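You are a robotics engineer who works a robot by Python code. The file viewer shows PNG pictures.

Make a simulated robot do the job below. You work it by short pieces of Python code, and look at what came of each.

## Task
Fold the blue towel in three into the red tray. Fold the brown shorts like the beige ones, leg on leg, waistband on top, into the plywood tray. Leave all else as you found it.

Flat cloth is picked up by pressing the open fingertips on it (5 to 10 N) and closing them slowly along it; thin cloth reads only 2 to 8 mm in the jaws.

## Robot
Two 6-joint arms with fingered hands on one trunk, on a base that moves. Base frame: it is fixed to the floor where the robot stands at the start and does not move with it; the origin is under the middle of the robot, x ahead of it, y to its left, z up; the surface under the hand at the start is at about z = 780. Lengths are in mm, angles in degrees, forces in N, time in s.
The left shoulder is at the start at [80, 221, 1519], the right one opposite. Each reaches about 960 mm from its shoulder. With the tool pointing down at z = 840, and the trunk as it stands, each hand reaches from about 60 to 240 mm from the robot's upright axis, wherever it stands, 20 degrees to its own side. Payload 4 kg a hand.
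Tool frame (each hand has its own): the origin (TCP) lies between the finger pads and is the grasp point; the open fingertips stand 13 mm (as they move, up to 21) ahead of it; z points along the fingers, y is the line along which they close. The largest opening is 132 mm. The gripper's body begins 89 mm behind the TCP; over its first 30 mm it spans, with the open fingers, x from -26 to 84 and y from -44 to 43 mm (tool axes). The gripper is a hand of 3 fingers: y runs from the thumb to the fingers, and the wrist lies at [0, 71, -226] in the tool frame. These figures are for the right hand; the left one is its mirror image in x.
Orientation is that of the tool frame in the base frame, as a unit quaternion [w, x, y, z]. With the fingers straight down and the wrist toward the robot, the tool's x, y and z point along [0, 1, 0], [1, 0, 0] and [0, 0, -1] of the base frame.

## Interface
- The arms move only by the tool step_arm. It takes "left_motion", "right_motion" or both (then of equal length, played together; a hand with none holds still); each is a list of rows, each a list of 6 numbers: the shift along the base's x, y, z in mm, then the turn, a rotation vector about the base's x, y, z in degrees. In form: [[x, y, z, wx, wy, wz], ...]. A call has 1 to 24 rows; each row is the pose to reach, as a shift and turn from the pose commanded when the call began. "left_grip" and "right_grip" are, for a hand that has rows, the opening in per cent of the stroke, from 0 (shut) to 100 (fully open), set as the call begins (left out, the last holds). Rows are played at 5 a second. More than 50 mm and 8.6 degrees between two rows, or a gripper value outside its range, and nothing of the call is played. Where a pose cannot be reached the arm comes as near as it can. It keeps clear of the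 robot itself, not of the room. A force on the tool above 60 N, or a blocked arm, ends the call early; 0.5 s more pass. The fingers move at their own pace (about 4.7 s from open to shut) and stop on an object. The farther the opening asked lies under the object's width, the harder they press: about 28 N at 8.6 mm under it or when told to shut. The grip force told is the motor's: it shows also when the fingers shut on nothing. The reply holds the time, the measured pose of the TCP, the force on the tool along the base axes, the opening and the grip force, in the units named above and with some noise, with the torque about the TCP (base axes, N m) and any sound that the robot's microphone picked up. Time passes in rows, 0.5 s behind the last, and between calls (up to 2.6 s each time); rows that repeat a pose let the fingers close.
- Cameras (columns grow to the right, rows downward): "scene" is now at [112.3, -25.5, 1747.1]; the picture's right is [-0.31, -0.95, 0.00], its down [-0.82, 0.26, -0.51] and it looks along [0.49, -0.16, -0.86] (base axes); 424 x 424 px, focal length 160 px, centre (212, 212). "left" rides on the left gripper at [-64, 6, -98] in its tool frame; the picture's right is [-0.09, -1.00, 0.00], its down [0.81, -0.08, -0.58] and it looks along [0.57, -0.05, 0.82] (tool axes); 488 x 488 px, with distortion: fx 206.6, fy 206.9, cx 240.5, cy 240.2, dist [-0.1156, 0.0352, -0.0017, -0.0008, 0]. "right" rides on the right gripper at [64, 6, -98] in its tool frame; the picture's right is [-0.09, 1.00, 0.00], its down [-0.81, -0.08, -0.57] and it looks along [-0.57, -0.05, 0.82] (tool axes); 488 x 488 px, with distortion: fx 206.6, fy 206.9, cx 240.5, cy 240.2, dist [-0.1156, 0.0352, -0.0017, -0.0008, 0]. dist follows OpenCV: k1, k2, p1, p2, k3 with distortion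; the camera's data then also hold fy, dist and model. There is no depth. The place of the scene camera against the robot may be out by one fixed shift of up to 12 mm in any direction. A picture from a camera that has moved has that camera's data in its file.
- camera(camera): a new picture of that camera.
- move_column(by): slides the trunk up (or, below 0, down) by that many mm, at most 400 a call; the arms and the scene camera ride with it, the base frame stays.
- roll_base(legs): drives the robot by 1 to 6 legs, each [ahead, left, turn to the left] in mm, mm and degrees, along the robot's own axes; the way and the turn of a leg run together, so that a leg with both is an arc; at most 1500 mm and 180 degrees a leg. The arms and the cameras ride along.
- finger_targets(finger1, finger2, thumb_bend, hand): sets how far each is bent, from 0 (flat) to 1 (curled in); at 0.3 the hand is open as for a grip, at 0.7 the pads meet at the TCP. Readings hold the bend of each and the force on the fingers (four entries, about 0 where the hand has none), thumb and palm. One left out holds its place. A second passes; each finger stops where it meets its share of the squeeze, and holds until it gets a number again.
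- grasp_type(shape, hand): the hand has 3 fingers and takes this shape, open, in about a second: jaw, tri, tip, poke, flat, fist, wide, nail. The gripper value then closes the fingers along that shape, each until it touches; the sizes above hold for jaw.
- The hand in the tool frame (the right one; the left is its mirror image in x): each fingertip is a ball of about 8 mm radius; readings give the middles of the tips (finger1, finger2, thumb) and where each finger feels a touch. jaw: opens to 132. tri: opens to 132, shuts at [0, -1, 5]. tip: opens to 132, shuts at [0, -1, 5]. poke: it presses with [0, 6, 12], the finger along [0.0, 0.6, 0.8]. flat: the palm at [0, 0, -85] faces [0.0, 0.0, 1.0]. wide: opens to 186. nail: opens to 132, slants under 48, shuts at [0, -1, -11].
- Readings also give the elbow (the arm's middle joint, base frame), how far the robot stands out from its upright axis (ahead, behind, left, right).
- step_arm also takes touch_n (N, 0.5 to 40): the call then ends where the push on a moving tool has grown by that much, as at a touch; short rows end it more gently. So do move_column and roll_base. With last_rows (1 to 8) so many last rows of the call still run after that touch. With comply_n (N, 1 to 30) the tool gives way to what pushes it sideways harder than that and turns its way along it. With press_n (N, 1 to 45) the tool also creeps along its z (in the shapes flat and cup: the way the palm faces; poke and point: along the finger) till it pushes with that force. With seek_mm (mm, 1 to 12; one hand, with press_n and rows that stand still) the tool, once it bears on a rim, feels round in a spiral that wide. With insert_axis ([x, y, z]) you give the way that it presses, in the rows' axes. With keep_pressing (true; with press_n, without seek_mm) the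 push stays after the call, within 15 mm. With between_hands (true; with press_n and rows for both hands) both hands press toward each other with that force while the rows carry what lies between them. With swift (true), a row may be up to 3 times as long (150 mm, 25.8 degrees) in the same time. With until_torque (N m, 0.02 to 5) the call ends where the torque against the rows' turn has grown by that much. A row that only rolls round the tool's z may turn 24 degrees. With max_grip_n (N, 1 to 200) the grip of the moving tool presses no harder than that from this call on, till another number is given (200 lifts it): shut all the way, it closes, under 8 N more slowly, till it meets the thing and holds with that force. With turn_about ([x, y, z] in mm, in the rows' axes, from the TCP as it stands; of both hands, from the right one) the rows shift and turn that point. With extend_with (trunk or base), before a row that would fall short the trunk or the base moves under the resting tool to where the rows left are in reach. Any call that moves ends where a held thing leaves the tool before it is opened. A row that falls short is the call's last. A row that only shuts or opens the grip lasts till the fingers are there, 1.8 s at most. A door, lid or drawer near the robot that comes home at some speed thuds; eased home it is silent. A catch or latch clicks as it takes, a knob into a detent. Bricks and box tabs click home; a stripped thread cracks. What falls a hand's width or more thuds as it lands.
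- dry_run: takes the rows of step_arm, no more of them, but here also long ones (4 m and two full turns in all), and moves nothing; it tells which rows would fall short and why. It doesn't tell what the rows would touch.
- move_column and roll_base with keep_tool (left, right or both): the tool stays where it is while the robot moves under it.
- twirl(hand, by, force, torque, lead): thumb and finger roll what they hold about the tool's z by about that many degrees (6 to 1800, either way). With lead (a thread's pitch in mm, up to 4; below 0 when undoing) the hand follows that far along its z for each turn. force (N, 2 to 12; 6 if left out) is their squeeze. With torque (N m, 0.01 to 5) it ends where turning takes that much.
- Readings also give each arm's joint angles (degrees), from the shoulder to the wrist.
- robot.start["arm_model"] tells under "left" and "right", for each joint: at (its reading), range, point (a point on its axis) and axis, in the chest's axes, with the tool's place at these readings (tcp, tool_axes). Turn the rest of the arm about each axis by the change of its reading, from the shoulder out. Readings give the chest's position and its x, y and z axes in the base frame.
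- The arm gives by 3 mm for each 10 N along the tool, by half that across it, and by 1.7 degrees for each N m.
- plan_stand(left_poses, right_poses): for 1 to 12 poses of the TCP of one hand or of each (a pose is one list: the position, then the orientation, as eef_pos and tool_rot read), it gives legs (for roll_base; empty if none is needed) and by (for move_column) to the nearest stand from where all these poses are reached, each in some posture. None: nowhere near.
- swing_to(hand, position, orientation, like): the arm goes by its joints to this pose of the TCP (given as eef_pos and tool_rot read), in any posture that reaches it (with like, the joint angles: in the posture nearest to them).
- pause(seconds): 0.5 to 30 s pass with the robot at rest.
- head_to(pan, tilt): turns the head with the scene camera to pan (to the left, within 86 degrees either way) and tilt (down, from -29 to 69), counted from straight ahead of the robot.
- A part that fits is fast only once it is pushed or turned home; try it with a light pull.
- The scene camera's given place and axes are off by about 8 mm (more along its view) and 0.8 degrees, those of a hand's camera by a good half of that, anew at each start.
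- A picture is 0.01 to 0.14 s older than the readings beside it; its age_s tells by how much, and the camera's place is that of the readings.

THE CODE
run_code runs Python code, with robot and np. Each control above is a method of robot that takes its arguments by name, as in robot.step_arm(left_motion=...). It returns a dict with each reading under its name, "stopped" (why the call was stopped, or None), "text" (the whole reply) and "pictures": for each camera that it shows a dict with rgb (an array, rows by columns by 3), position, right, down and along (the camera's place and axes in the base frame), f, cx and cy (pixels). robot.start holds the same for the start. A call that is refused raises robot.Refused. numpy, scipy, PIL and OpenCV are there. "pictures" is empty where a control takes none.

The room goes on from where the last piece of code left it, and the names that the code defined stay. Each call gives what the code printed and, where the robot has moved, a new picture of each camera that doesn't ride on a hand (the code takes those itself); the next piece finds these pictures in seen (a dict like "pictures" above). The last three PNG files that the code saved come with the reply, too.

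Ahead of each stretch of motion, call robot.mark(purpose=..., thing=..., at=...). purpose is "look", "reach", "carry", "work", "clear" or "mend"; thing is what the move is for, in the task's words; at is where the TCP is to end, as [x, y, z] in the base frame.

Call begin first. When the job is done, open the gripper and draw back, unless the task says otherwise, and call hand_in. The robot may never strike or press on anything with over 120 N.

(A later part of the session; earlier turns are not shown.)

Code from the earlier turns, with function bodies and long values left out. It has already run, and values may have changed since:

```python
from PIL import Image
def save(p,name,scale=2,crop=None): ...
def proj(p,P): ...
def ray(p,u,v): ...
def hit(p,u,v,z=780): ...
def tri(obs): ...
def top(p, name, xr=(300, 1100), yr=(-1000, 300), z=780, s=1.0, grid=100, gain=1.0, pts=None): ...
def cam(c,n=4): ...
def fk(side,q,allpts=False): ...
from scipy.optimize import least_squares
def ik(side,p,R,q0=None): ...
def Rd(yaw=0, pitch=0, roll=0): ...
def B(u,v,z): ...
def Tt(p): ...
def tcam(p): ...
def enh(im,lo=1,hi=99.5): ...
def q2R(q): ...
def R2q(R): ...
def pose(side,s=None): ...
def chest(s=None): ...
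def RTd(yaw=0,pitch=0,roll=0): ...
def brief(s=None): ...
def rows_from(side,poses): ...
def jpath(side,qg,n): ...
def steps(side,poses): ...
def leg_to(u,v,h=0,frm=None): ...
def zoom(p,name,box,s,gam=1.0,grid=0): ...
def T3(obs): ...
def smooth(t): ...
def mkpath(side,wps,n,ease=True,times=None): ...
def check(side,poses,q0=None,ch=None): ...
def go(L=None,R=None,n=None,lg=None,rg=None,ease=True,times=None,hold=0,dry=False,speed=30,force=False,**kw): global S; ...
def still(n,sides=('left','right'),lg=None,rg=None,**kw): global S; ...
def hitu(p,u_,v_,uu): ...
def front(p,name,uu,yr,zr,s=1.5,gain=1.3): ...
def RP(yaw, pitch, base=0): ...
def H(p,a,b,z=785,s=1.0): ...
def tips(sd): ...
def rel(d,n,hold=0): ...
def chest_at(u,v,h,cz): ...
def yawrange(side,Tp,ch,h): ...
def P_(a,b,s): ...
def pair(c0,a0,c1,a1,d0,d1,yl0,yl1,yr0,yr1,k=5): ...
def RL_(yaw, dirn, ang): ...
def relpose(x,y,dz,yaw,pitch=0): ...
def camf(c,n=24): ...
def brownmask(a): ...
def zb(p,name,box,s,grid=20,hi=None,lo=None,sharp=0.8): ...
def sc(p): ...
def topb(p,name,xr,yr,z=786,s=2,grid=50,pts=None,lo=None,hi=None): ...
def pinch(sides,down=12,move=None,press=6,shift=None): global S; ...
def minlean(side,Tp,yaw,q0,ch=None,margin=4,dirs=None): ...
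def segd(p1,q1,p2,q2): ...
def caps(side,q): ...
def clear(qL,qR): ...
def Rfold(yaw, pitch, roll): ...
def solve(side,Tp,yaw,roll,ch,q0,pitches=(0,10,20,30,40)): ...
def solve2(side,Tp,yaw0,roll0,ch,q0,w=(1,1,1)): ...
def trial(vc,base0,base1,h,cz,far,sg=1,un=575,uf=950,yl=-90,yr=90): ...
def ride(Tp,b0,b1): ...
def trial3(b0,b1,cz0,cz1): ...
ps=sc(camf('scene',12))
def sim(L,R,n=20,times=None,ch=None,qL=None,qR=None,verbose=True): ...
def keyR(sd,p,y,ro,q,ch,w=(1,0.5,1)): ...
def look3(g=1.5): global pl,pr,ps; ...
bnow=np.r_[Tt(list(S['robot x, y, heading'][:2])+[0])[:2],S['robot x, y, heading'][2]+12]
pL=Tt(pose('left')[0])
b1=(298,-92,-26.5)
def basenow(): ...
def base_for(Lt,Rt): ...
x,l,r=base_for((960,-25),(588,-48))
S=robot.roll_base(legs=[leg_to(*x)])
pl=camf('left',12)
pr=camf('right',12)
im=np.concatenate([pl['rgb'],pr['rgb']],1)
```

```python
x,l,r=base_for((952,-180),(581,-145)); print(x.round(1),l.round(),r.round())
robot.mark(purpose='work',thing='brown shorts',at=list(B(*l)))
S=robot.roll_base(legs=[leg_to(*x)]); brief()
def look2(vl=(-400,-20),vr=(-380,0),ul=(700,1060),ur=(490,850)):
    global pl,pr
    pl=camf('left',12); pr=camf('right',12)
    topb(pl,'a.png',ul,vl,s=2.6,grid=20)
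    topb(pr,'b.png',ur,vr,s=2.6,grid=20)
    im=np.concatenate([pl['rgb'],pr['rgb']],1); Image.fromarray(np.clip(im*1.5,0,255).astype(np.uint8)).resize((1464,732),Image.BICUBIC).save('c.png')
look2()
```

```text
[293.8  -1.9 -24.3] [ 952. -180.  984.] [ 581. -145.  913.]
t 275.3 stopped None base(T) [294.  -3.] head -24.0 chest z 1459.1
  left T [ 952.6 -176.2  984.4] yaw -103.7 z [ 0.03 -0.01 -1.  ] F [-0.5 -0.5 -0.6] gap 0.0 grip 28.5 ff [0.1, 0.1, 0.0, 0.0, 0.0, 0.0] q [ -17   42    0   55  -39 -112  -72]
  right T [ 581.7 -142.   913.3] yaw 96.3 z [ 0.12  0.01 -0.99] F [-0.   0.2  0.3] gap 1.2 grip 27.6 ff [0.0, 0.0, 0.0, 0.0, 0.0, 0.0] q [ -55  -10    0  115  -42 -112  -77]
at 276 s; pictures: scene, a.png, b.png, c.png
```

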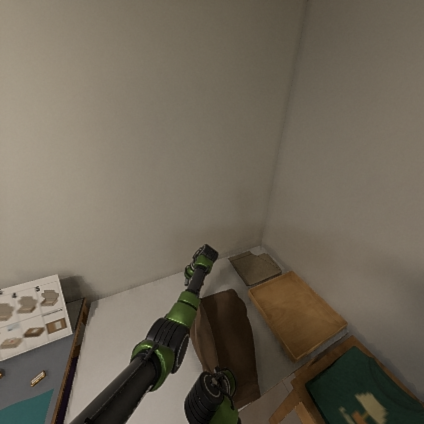

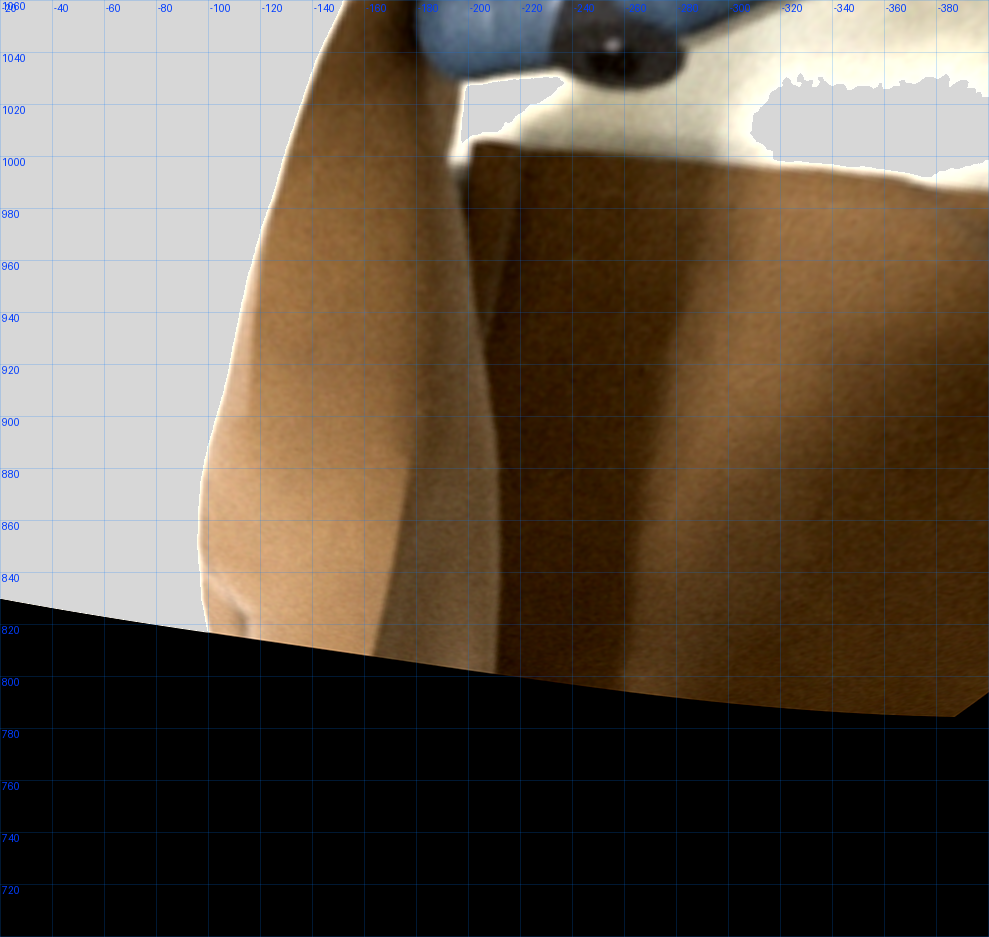

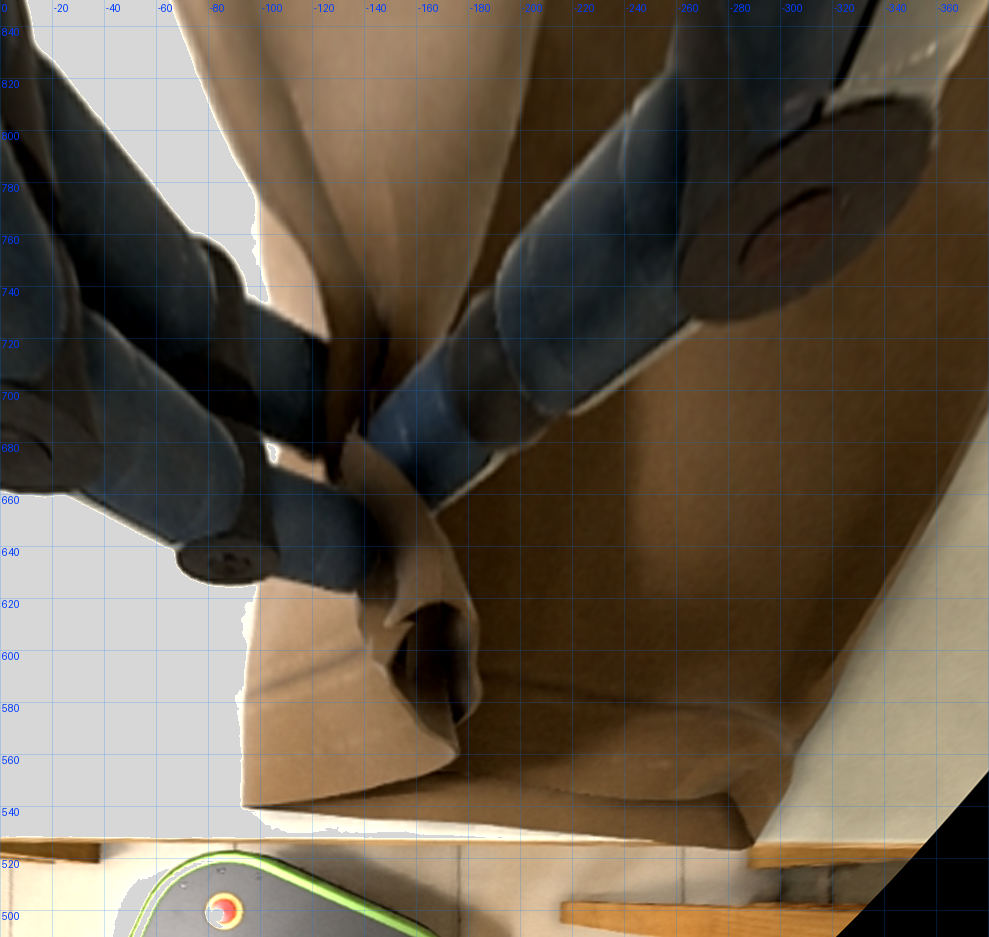

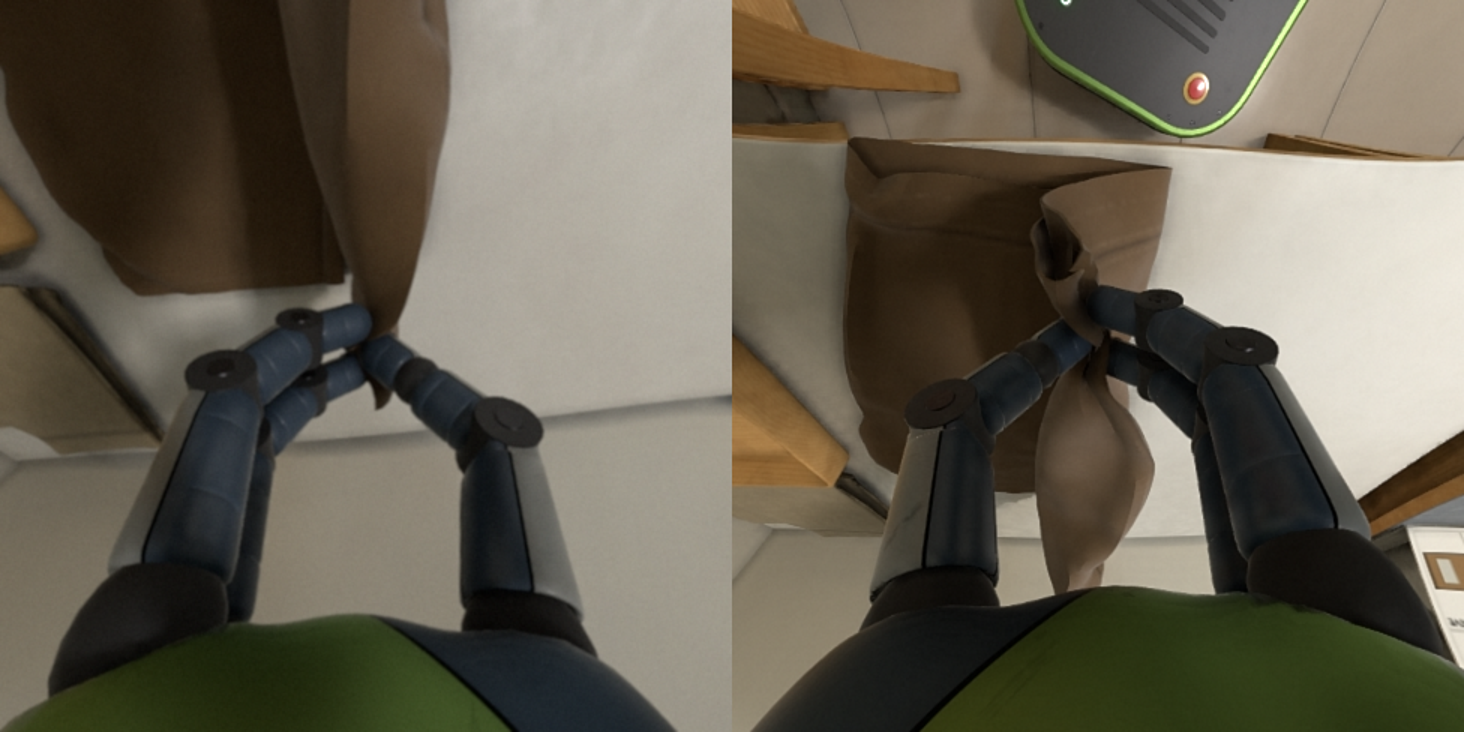

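```python
def plan2(keys,ch=None,w=(1,0.5,1)):
    ch=ch or chest(); L=[];R=[];ql=S['left_joint angles'];qr=S['right_joint angles']
    for (l,yl,rl),(r,yr,rr) in keys:
        Rl,ql,e,rv=keyR('left',l,yl,rl,ql,ch,w); Rr,qr,e2,rv2=keyR('right',r,yr,rr,qr,ch,w); L.append((l,Rl)); R.append((r,Rr)); print('e',round(e),round(e2),ql.round(),rv.round(),qr.round(),rv2.round(),round(clear(ql,qr)))
    return L,R
L,R=plan2([(((950,-226,978),-100,0),((578,-178,898),92,3)),(((948,-285,905),-98,5),((575,-216,858),88,8))])
out,cl=sim(L,R,12)
robot.mark(purpose='work',thing='brown shorts',at=list(B(948,-285,905)))
if min(cl)>5:
    go(L=L,R=R,n=12); look2((-470,-90),(-420,-40))
```

```text
e 0 0 [ -20.   55.    0.   28.  -34. -105.  -58.] [-0. -1. -0.] [ -45.   -9.    0.  112.  -38. -112.  -83.] [ 0. -0.  0.] 75
e 0 0 [-27.  55.   0.  14. -40. -83. -32.] [-12. -21.  -4.] [ -35.  -11.    0.  109.  -32. -103.  -83.] [ 0. -0.  0.] 65
errL [0 0 0 0 0 0 0 0 0 0 0 0]
errR [0 0 0 0 0 0 0 0 0 0 0 0]
clear [33 38 48 63 69 63 62 62 60 58 59 65]
qL [-27.  55.   0.  14. -40. -83. -32.] qR [ -35.  -11.    0.  109.  -32. -103.  -83.]
t 280.2 stopped None base(T) [295.  -3.] head -24.0 chest z 1459.1
  left T [ 948.3 -285.4  904.8] yaw -102.0 z [ 0.34 -0.13 -0.93] F [ 0.5 -1.2  0.3] gap 0.0 grip 28.2 ff [0.0, 0.0, 0.0, 0.0, 0.1, 0.0] q [-27  49   0  26 -40 -88 -36]
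  right T [ 575.2 -217.1  857.9] yaw 88.0 z [ 0.    0.14 -0.99] F [1.5 0.5 0.1] gap 1.2 grip 28.3 ff [0.0, 0.1, 0.1, 0.0, 0.1, 0.0] q [ -36  -12    0  109  -32 -104  -83]
   ["left joints allow a turn about the tool's z of: [120.0, -10.0]", "right joints allow a turn about the tool's z of: [20.0, -80.0]"]
at 280 s; pictures: scene, a.png, b.png, c.png
```

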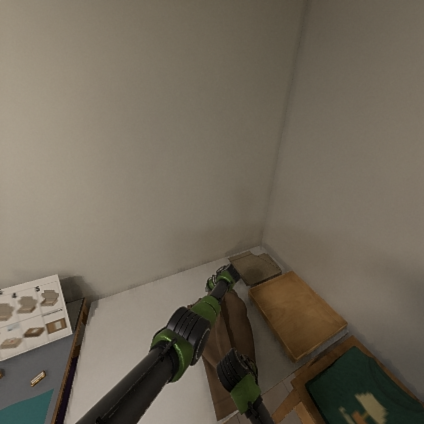

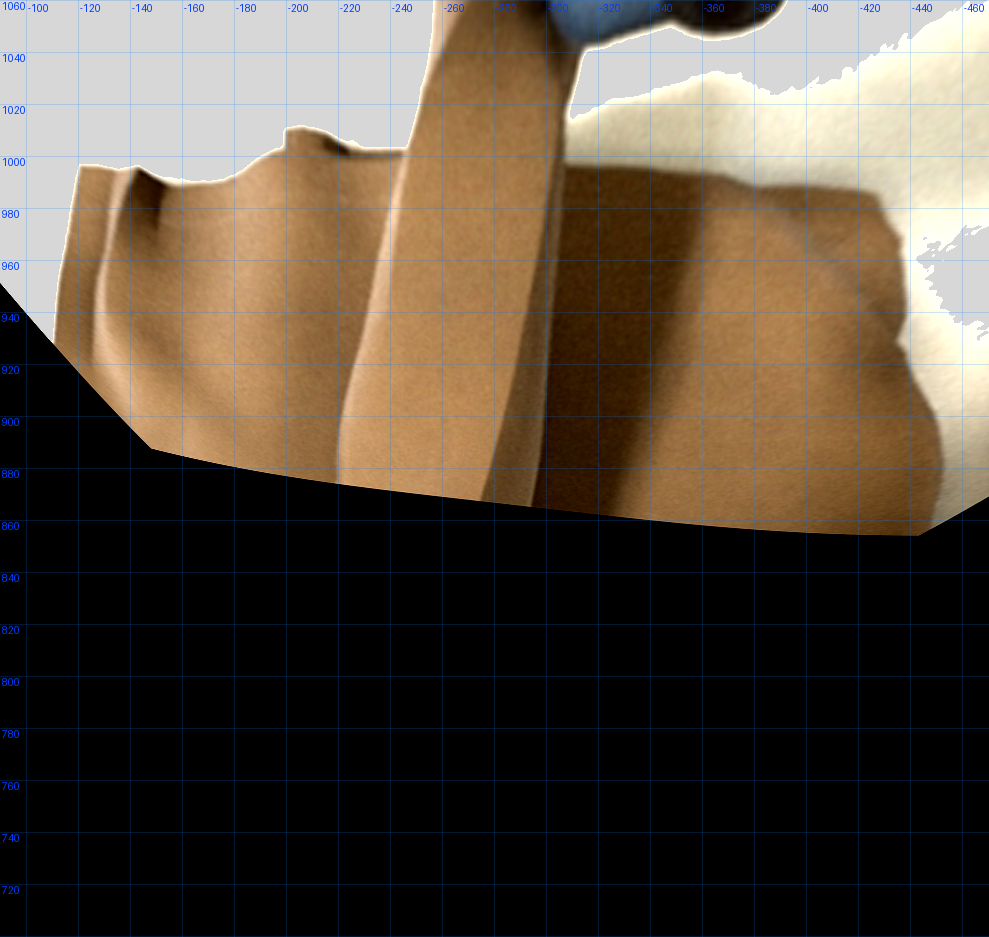

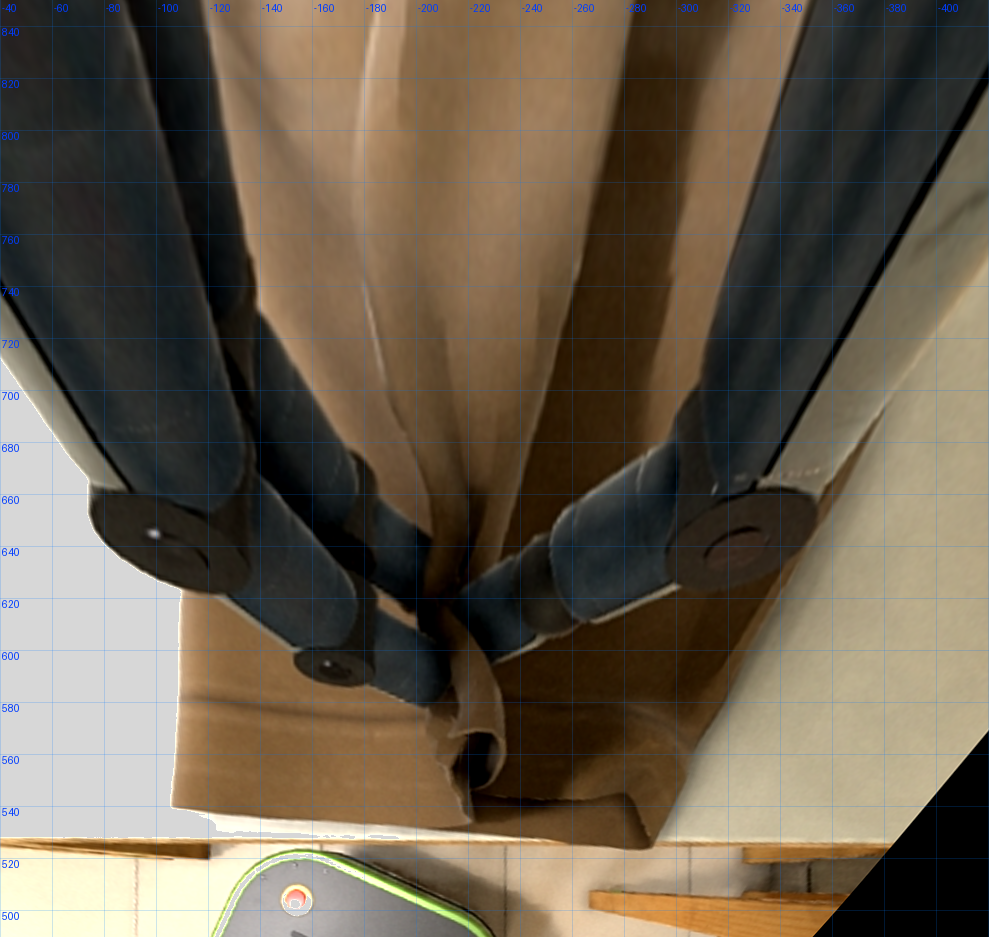

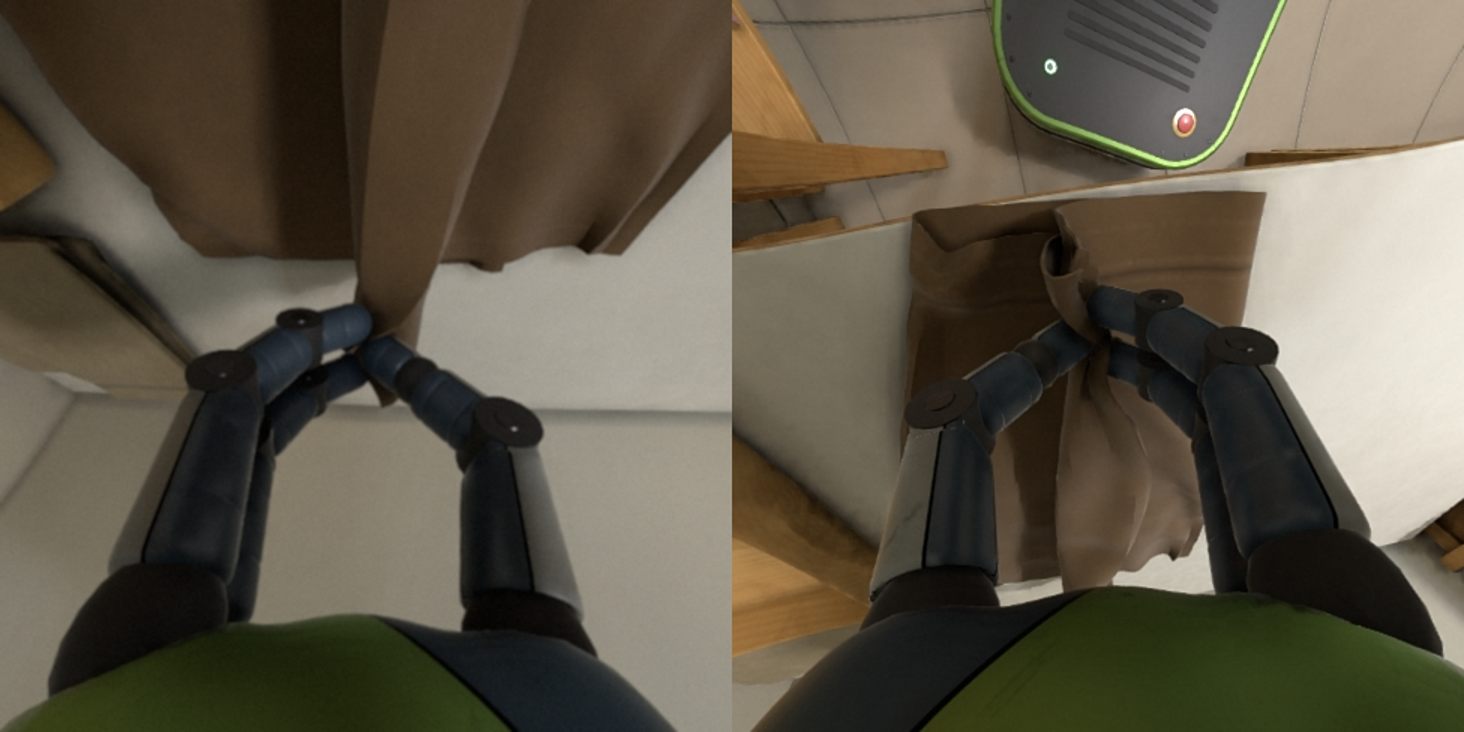

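```python
def keep_check(b1,cz1,n=5):
    b0=basenow(); cz0=S['chest position'][2]; ql=S['left_joint angles']; qr=S['right_joint angles']; o=[]
    seq=[(b0+(np.array(b1)-b0)*t,cz0) for t in np.arange(1,n+1)/n]+[(np.array(b1),cz0+(cz1-cz0)*t) for t in (0.5,1)]
    for b,cz_ in seq:
        ch_=chest_at(*b,cz_); el,ql=check('left',[pose('left')],ql,ch_); er,qr=check('right',[pose('right')],qr,ch_); ql=ql[0];qr=qr[0]
        o.append('%d/%d/c%d'%(el[0],er[0],clear(ql,qr)))
    return o,ql,qr
for b1,cz1 in [((305,-140,-24),1400),((305,-140,-24),1360),((300,-180,-24),1400),((300,-180,-30),1400),((310,-180,-18),1400),((300,-150,-30),1380)]:
    o,ql,qr=keep_check(b1,cz1); print(b1,cz1,o,ql.round(),qr.round())
    ch_=chest_at(*b1,cz1)
    for l,r in [((945,-425,815),(572,-280,812)),((945,-470,810),(565,-330,810))]:
        ql,e,rv=solve2('left',l,-95,10,ch_,ql,w=(1,0.5,1)); qr,e2,rv2=solve2('right',r,85,15,ch_,qr,w=(1,0.5,1))
        print('     ',l,'eL%d'%e,rv.round(),'eR%d'%e2,rv2.round(),'c%d'%clear(ql,qr))
```

```text
(305, -140, -24) 1400 ['0/0/c27', '0/0/c10', '0/0/c-4', '0/0/c-17', '0/1/c-29', '0/19/c-22', '0/36/c-12'] [ -18.   23.    0.   81.  -43. -104.  -62.] [ -56.   -8.    0.  112.  -29. -115.  -68.]
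      (945, -425, 815) eL0 [-18. -23.  -7.] eR0 [-0.  0. -0.] c38
      (945, -470, 810) eL0 [-28. -27. -10.] eR0 [-0.  0.  0.] c35
(305, -140, -24) 1360 ['0/0/c27', '0/0/c10', '0/0/c-4', '0/0/c-17', '0/1/c-29', '0/30/c-15', '0/59/c3'] [ -18.   25.    0.   86.  -44. -109.  -66.] [ -55.   -9.    0.  118.  -29. -115.  -71.]
      (945, -425, 815) eL0 [-13. -21.  -5.] eR0 [ 1. -5.  1.] c52
      (945, -470, 810) eL0 [-22. -26.  -8.] eR0 [ 0. -0.  0.] c33
(300, -180, -24) 1400 ['0/0/c21', '0/0/c1', '0/0/c-17', '0/1/c-33', '0/9/c-46', '0/27/c-38', '0/45/c-29'] [ -15.   20.    0.   86.  -43. -103.  -66.] [ -60.   -4.    0.  108.  -27. -115.  -63.]
      (945, -425, 815) eL0 [-12. -20.  -5.] eR0 [ 0. -1.  0.] c51
      (945, -470, 810) eL0 [-20. -25.  -7.] eR0 [-0.  0. -0.] c37
(300, -180, -30) 1400 ['0/0/c19', '0/0/c-1', '0/0/c-20', '0/0/c-38', '0/3/c-54', '0/22/c-46', '0/40/c-36'] [  -8.   16.    0.   91.  -43. -104.  -68.] [ -64.   -1.    0.  104.  -28. -115.  -65.]
      (945, -425, 815) eL0 [ -8. -15.  -3.] eR0 [ 0. -1.  0.] c63
      (945, -470, 810) eL0 [-15. -21.  -5.] eR0 [ 0.  0. -0.] c53
(310, -180, -18) 1400 ['0/0/c24', '0/0/c4', '0/0/c-12', '0/6/c-24', '0/16/c-33', '0/34/c-27', '0/51/c-17'] [ -22.   22.    0.   82.  -42. -103.  -65.] [ -57.   -9.    0.  112.  -26. -115.  -59.]
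      (945, -425, 815) eL0 [-16. -23.  -6.] eR0 [ 0. -2.  0.] c43
      (945, -470, 810) eL0 [-25. -27.  -9.] eR0 [ 0.  0. -0.] c29
(300, -150, -30) 1380 ['0/0/c23', '0/0/c4', '0/0/c-11', '0/0/c-26', '0/0/c-41', '0/21/c-31', '0/44/c-16'] [ -11.   20.    0.   90.  -44. -107.  -67.] [ -60.   -4.    0.  110.  -30. -115.  -71.]
      (945, -425, 815) eL0 [-10. -17.  -4.] eR0 [ 0. -2.  0.] c57
      (945, -470, 810) eL0 [-18. -23.  -6.] eR0 [-0. -0. -0.] c45
at 280 s; pictures: none, as the robot has not moved
```

```python
robot.mark(purpose='work',thing='brown shorts',at=list(B(946,-350,862)))
S=robot.move_column(by=-43); brief()
x,l,r=base_for((946,-350),(576,-256)); print(x.round(1),l.round(),r.round())
S=robot.roll_base(legs=[leg_to(*x)]); brief()
look2((-500,-120),(-440,-60))
```

```text
t 281.3 stopped None base(T) [295.  -3.] head -24.0 chest z 1415.7
  left T [ 948.7 -286.4  862.3] yaw -101.9 z [ 0.34 -0.13 -0.93] F [ 0.3 -1.4  0.5] gap 0.0 grip 28.0 ff [0.0, 0.1, 0.1, 0.0, 0.0, 0.1] q [-27  49   0  26 -40 -88 -36]
  right T [ 575.  -217.5  815.7] yaw 88.0 z [ 0.    0.14 -0.99] F [-0.1  0.4  1. ] gap 1.2 grip 27.8 ff [0.1, 0.1, 0.0, 0.0, 0.0, 0.0] q [ -35  -12    0  110  -32 -104  -83]
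[311.2 -23.3 -27.8] [ 945. -350.  862.] [ 577. -256.  816.]
t 283.0 stopped None base(T) [312. -27.] head -28.0 chest z 1416.0
  left T [ 945.2 -347.8  862.2] yaw -105.8 z [ 0.34 -0.15 -0.93] F [ 0.5 -1.1  0.3] gap 0.0 grip 27.8 ff [0.0, 0.0, 0.0, 0.0, 0.1, 0.0] q [-27  50   0  25 -40 -88 -36]
  right T [ 577.2 -255.2  815.2] yaw 84.4 z [ 0.01  0.14 -0.99] F [ 0.5 -0.6  0.8] gap 1.2 grip 28.0 ff [0.0, 0.0, 0.1, 0.0, 0.0, 0.0] q [ -35  -12    0  109  -32 -104  -83]
at 283 s; pictures: scene, a.png, b.png, c.png
```

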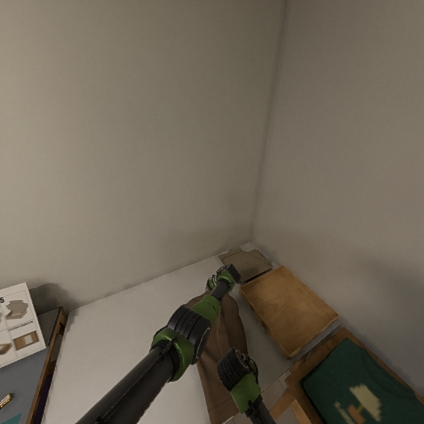

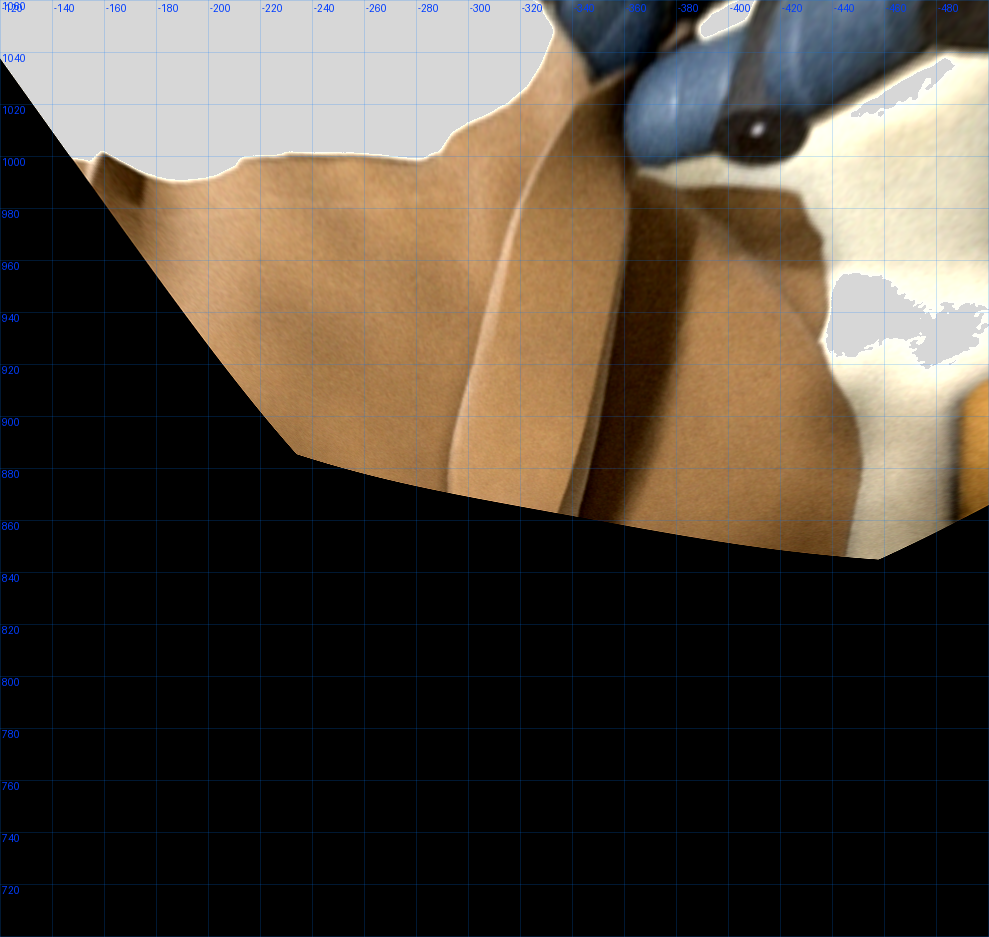

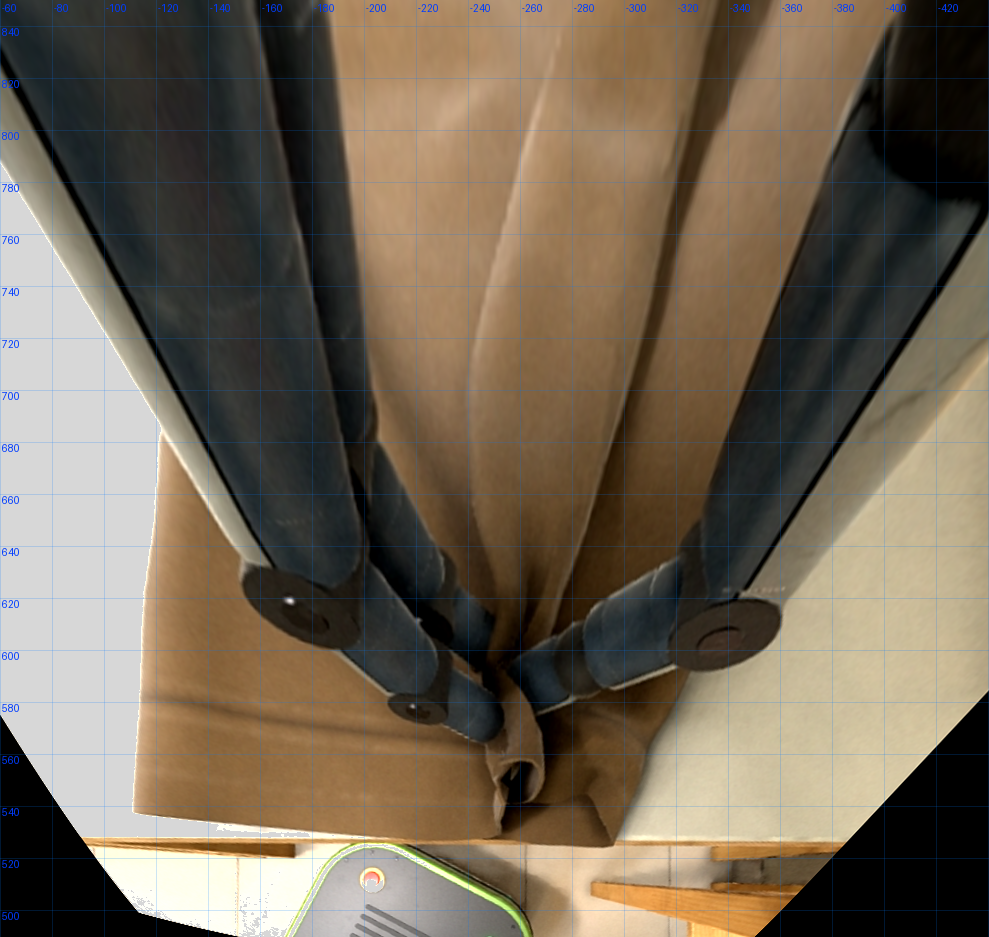

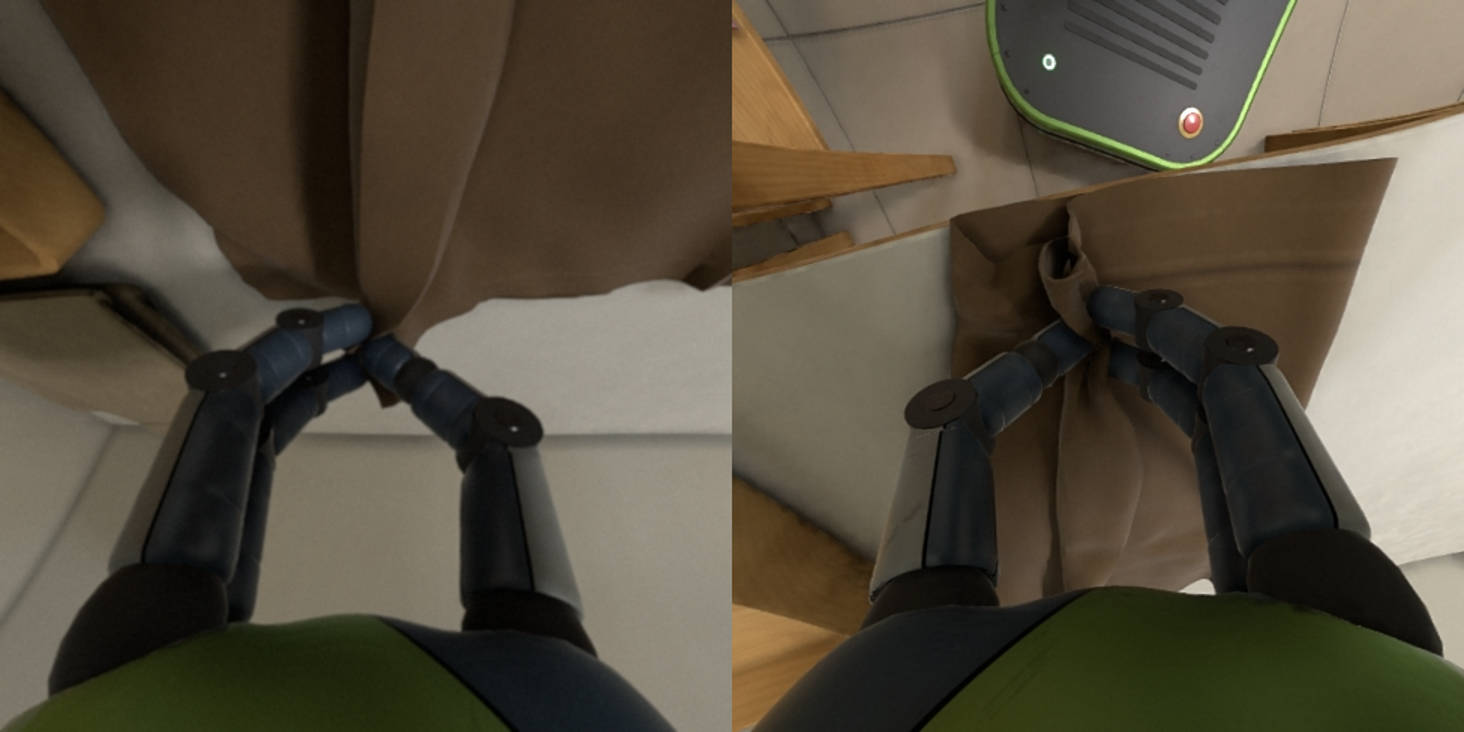

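```python
b0=basenow(); cz0=S['chest position'][2]
for b1,cz1 in [(b0,cz0-45),(b0+[0,-30,0],cz0-45),(b0+[0,-57,0],cz0-45),(b0+[10,-25,-3],cz0-45),(b0+[10,-5,-4],cz0-45)]:
    ch_=chest_at(*b1,cz1); er,qr=check('right',[pose('right')],None,ch_)
    ql,e,rv=solve2('left',(944,-405,815),-100,5,ch_,S['left_joint angles'],w=(1,0.5,1))
    print(b1.round(),ride(Tt(pose('left')[0]),b0,b1).round(),er.round(),qr.round(),'c_ride',round(clear(S['left_joint angles'],qr[0])),'| left to final',round(e),rv.round(),round(clear(ql,qr[0])))
ps=sc(camf('scene',16)); zb(ps,'a.png',(170,270,290,424),7)
```

```text
[312. -27. -28.] [ 945. -348.  862.] [0.] [[ -36.  -11.    0.  116.  -33. -110.  -87.]] c_ride 28 | left to final 0 [-23. -25.  -8.] 29
[312. -57. -28.] [ 945. -378.  862.] [0.] [[ -41.  -10.    0.  115.  -33. -113.  -82.]] c_ride 22 | left to final 0 [-17. -22.  -6.] 36
[312. -84. -28.] [ 945. -405.  862.] [3.] [[ -46.   -9.    0.  114.  -32. -115.  -78.]] c_ride 19 | left to final 0 [-12. -18.  -4.] 47
[322. -52. -31.] [ 938. -405.  862.] [0.] [[ -43.  -10.    0.  115.  -33. -112.  -83.]] c_ride 22 | left to final 0 [-14. -19.  -5.] 49
[322. -32. -32.] [ 931. -396.  862.] [0.] [[ -40.  -10.    0.  115.  -33. -110.  -87.]] c_ride 21 | left to final 0 [-17. -21.  -5.] 45
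at 283 s; pictures: a.png
```

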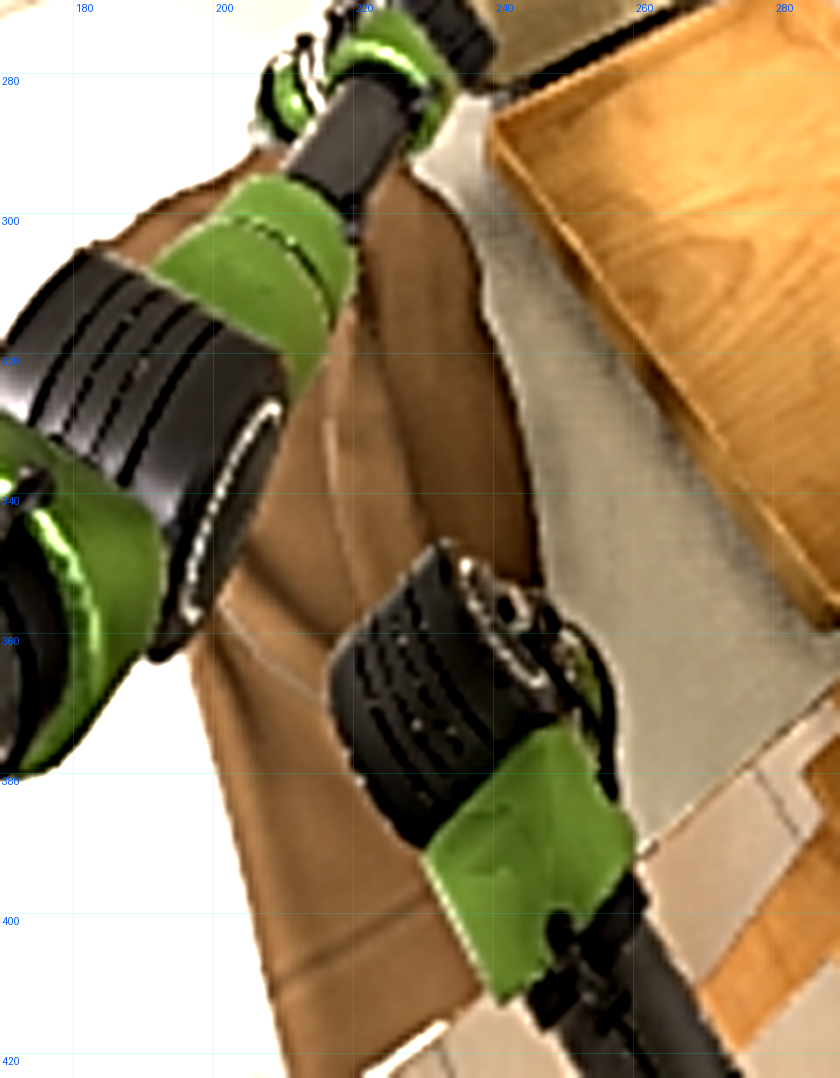

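```python
robot.mark(purpose='work',thing='brown shorts',at=list(B(945,-398,818)))
S=robot.move_column(by=-42,keep_tool='right'); brief()
S=robot.roll_base(legs=[leg_to(313,-70,-28.5)],keep_tool='right'); brief()
look2((-520,-140),(-440,-60))
ps=sc(camf('scene',12)); topb(ps,'c.png',(480,1100),(-560,-20),s=1.6)
```

```text
t 284.6 stopped None base(T) [312. -27.] head -28.0 chest z 1374.6
  left T [ 945.7 -347.9  819.9] yaw -105.7 z [ 0.34 -0.15 -0.93] F [ 0.3 -1.2  0.3] gap 0.0 grip 28.1 ff [0.0, 0.1, 0.0, 0.0, 0.0, 0.0] q [-27  50   0  25 -40 -88 -36]
  right T [ 577.5 -255.7  815.6] yaw 84.4 z [ 0.01  0.14 -0.99] F [1.  0.1 0.8] gap 1.2 grip 28.3 ff [0.0, 0.0, 0.0, 0.0, 0.0, 0.0] q [ -35  -11    0  116  -33 -110  -87]
t 286.4 stopped None base(T) [312. -64.] head -28.6 chest z 1374.7
  left T [ 943.1 -398.2  819.9] yaw -106.4 z [ 0.34 -0.15 -0.93] F [ 0.1 -1.4  0. ] gap 0.0 grip 28.1 ff [0.1, 0.0, 0.1, 0.0, 0.0, 0.0] q [-27  50   0  25 -40 -88 -36]
  right T [ 577.6 -257.3  815.5] yaw 84.4 z [ 0.01  0.14 -0.99] F [0.8 0.5 0.9] gap 1.2 grip 27.9 ff [0.0, 0.0, 0.0, 0.0, 0.1, 0.0] q [ -43  -10    0  114  -33 -114  -80]
at 286 s; pictures: scene, a.png, b.png, c.png
```

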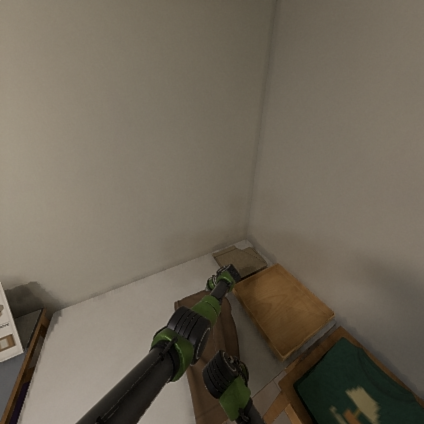

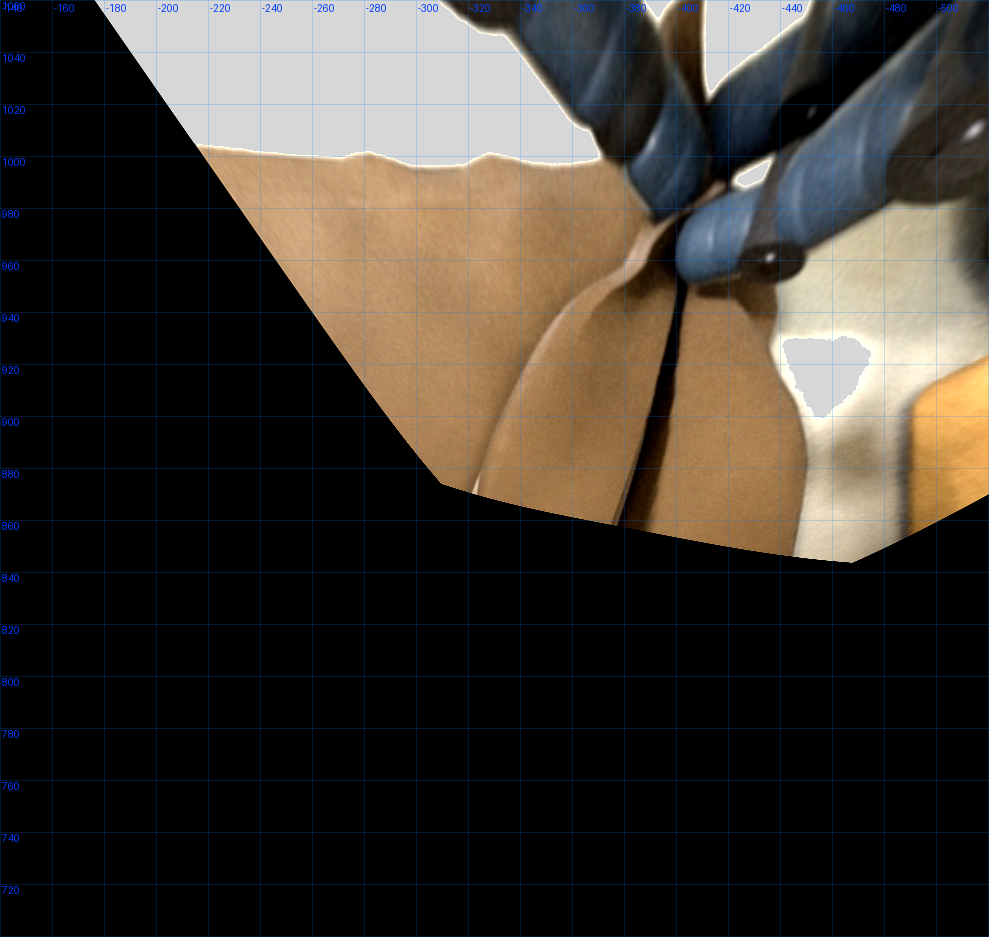

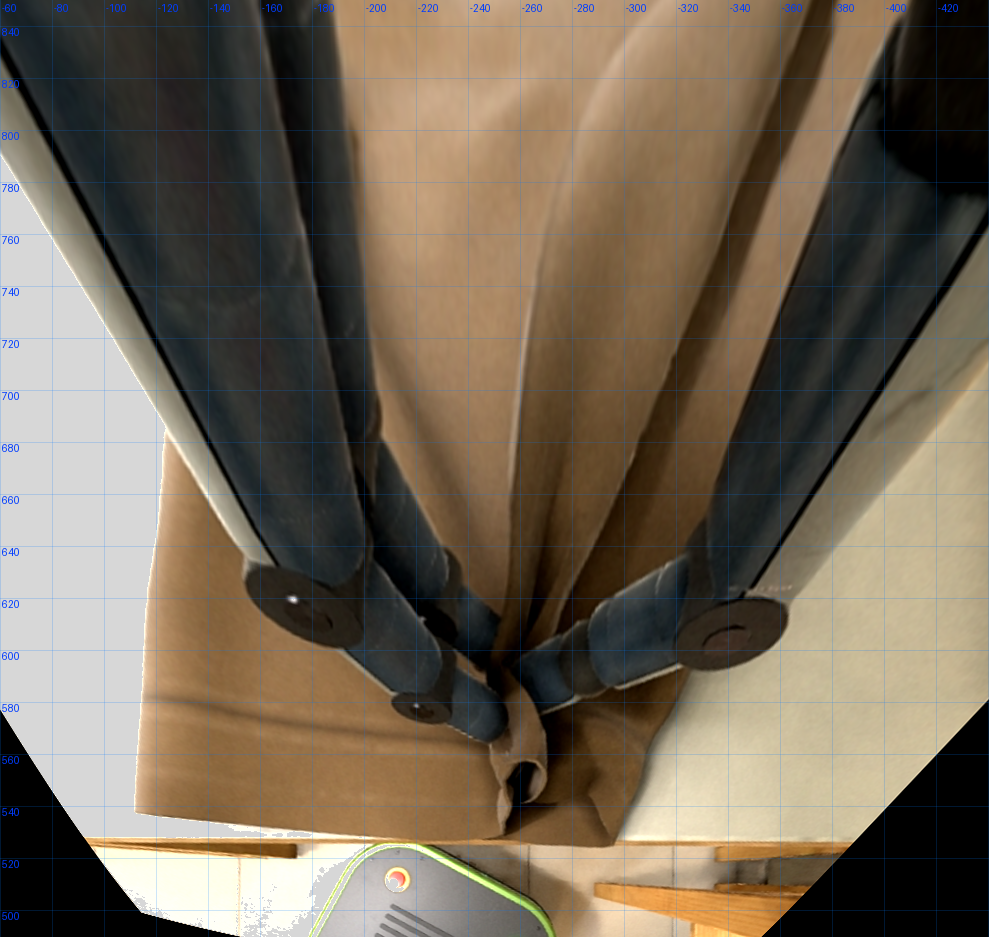

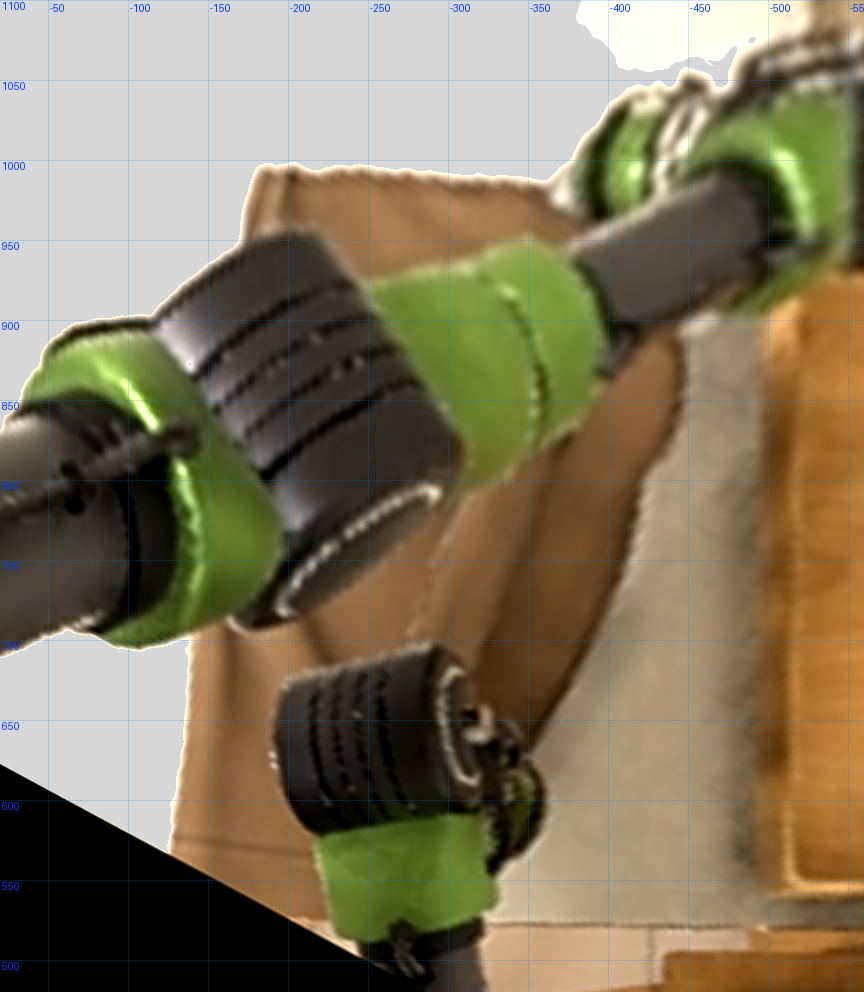

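```python
L,R=plan2([(((942,-411,813),-102,0),((577,-261,811),84,8))])
robot.mark(purpose='work',thing='brown shorts',at=list(B(942,-411,813)))
go(L=L,R=R,n=3)
L,R=plan2([(((942,-421,812),-102,0),((577,-272,810),84,8))])
go(L=L,R=R,n=6,lg=18,rg=18,ease=False)
look2((-520,-140),(-440,-60)); print(tips('left'),tips('right'))
```

```text
e 0 0 [-26.  55.   0.  14. -38. -79. -32.] [-13. -19.  -4.] [ -42.  -10.    0.  114.  -32. -112.  -81.] [ 0. -1.  0.] 44
t 287.6 stopped None base(T) [312. -64.] head -28.6 chest z 1374.7
  left T [ 941.9 -411.6  813.2] yaw -107.5 z [ 0.32 -0.23 -0.92] F [ 0.2 -0.3  1. ] gap 0.0 grip 28.5 ff [0.1, 0.1, 0.1, 0.1, 0.0, 0.0] q [-27  49   0  26 -37 -84 -36]
  right T [ 577.  -261.6  811.1] yaw 84.0 z [ 0.02  0.14 -0.99] F [ 0.8 -0.   1.4] gap 1.2 grip 27.9 ff [0.0, 0.0, 0.0, 0.0, 0.0, 0.0] q [ -43  -10    0  114  -33 -112  -80]
   ["left joints allow a turn about the tool's z of: [120.0, -10.0]", "right joints allow a turn about the tool's z of: [0.0, -90.0]"]
e 0 0 [-27.  54.   0.  14. -39. -77. -31.] [-15. -21.  -5.] [ -40.  -10.    0.  113.  -33. -112.  -83.] [ 0. -0.  0.] 37
t 289.5 stopped None base(T) [312. -64.] head -28.6 chest z 1374.7
  left T [ 941.8 -421.1  811.5] yaw -108.3 z [ 0.34 -0.25 -0.91] F [ 0.8 -1.4  1.8] gap 24.6 grip 0.0 ff [0.1, 0.0, 0.0, 0.0, 0.0, 0.0] q [-27  50   0  24 -38 -82 -34]
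  right T [ 576.6 -271.8  809.9] yaw 83.9 z [ 0.01  0.14 -0.99] F [-0.1  0.4  0.9] gap 23.4 grip 0.1 ff [0.0, 0.1, 0.1, 0.0, 0.0, 0.0] q [ -41  -10    0  114  -32 -112  -82]
   ["left joints allow a turn about the tool's z of: [110.0, -10.0]", "right joints allow a turn about the tool's z of: [0.0, -90.0]"]
[array([ 926.62012571, -438.32704852,  805.14700513]), array([ 948.37806577, -443.52858892,  814.64837462]), array([ 949.71358947, -402.18417245,  804.65259535])] [array([ 566.43873758, -250.00323326,  808.33430182]), array([ 590.71132258, -252.49086649,  808.18166444]), array([ 574.41092241, -291.86907857,  803.10885772])]
at 290 s; pictures: scene, a.png, b.png, c.png
```

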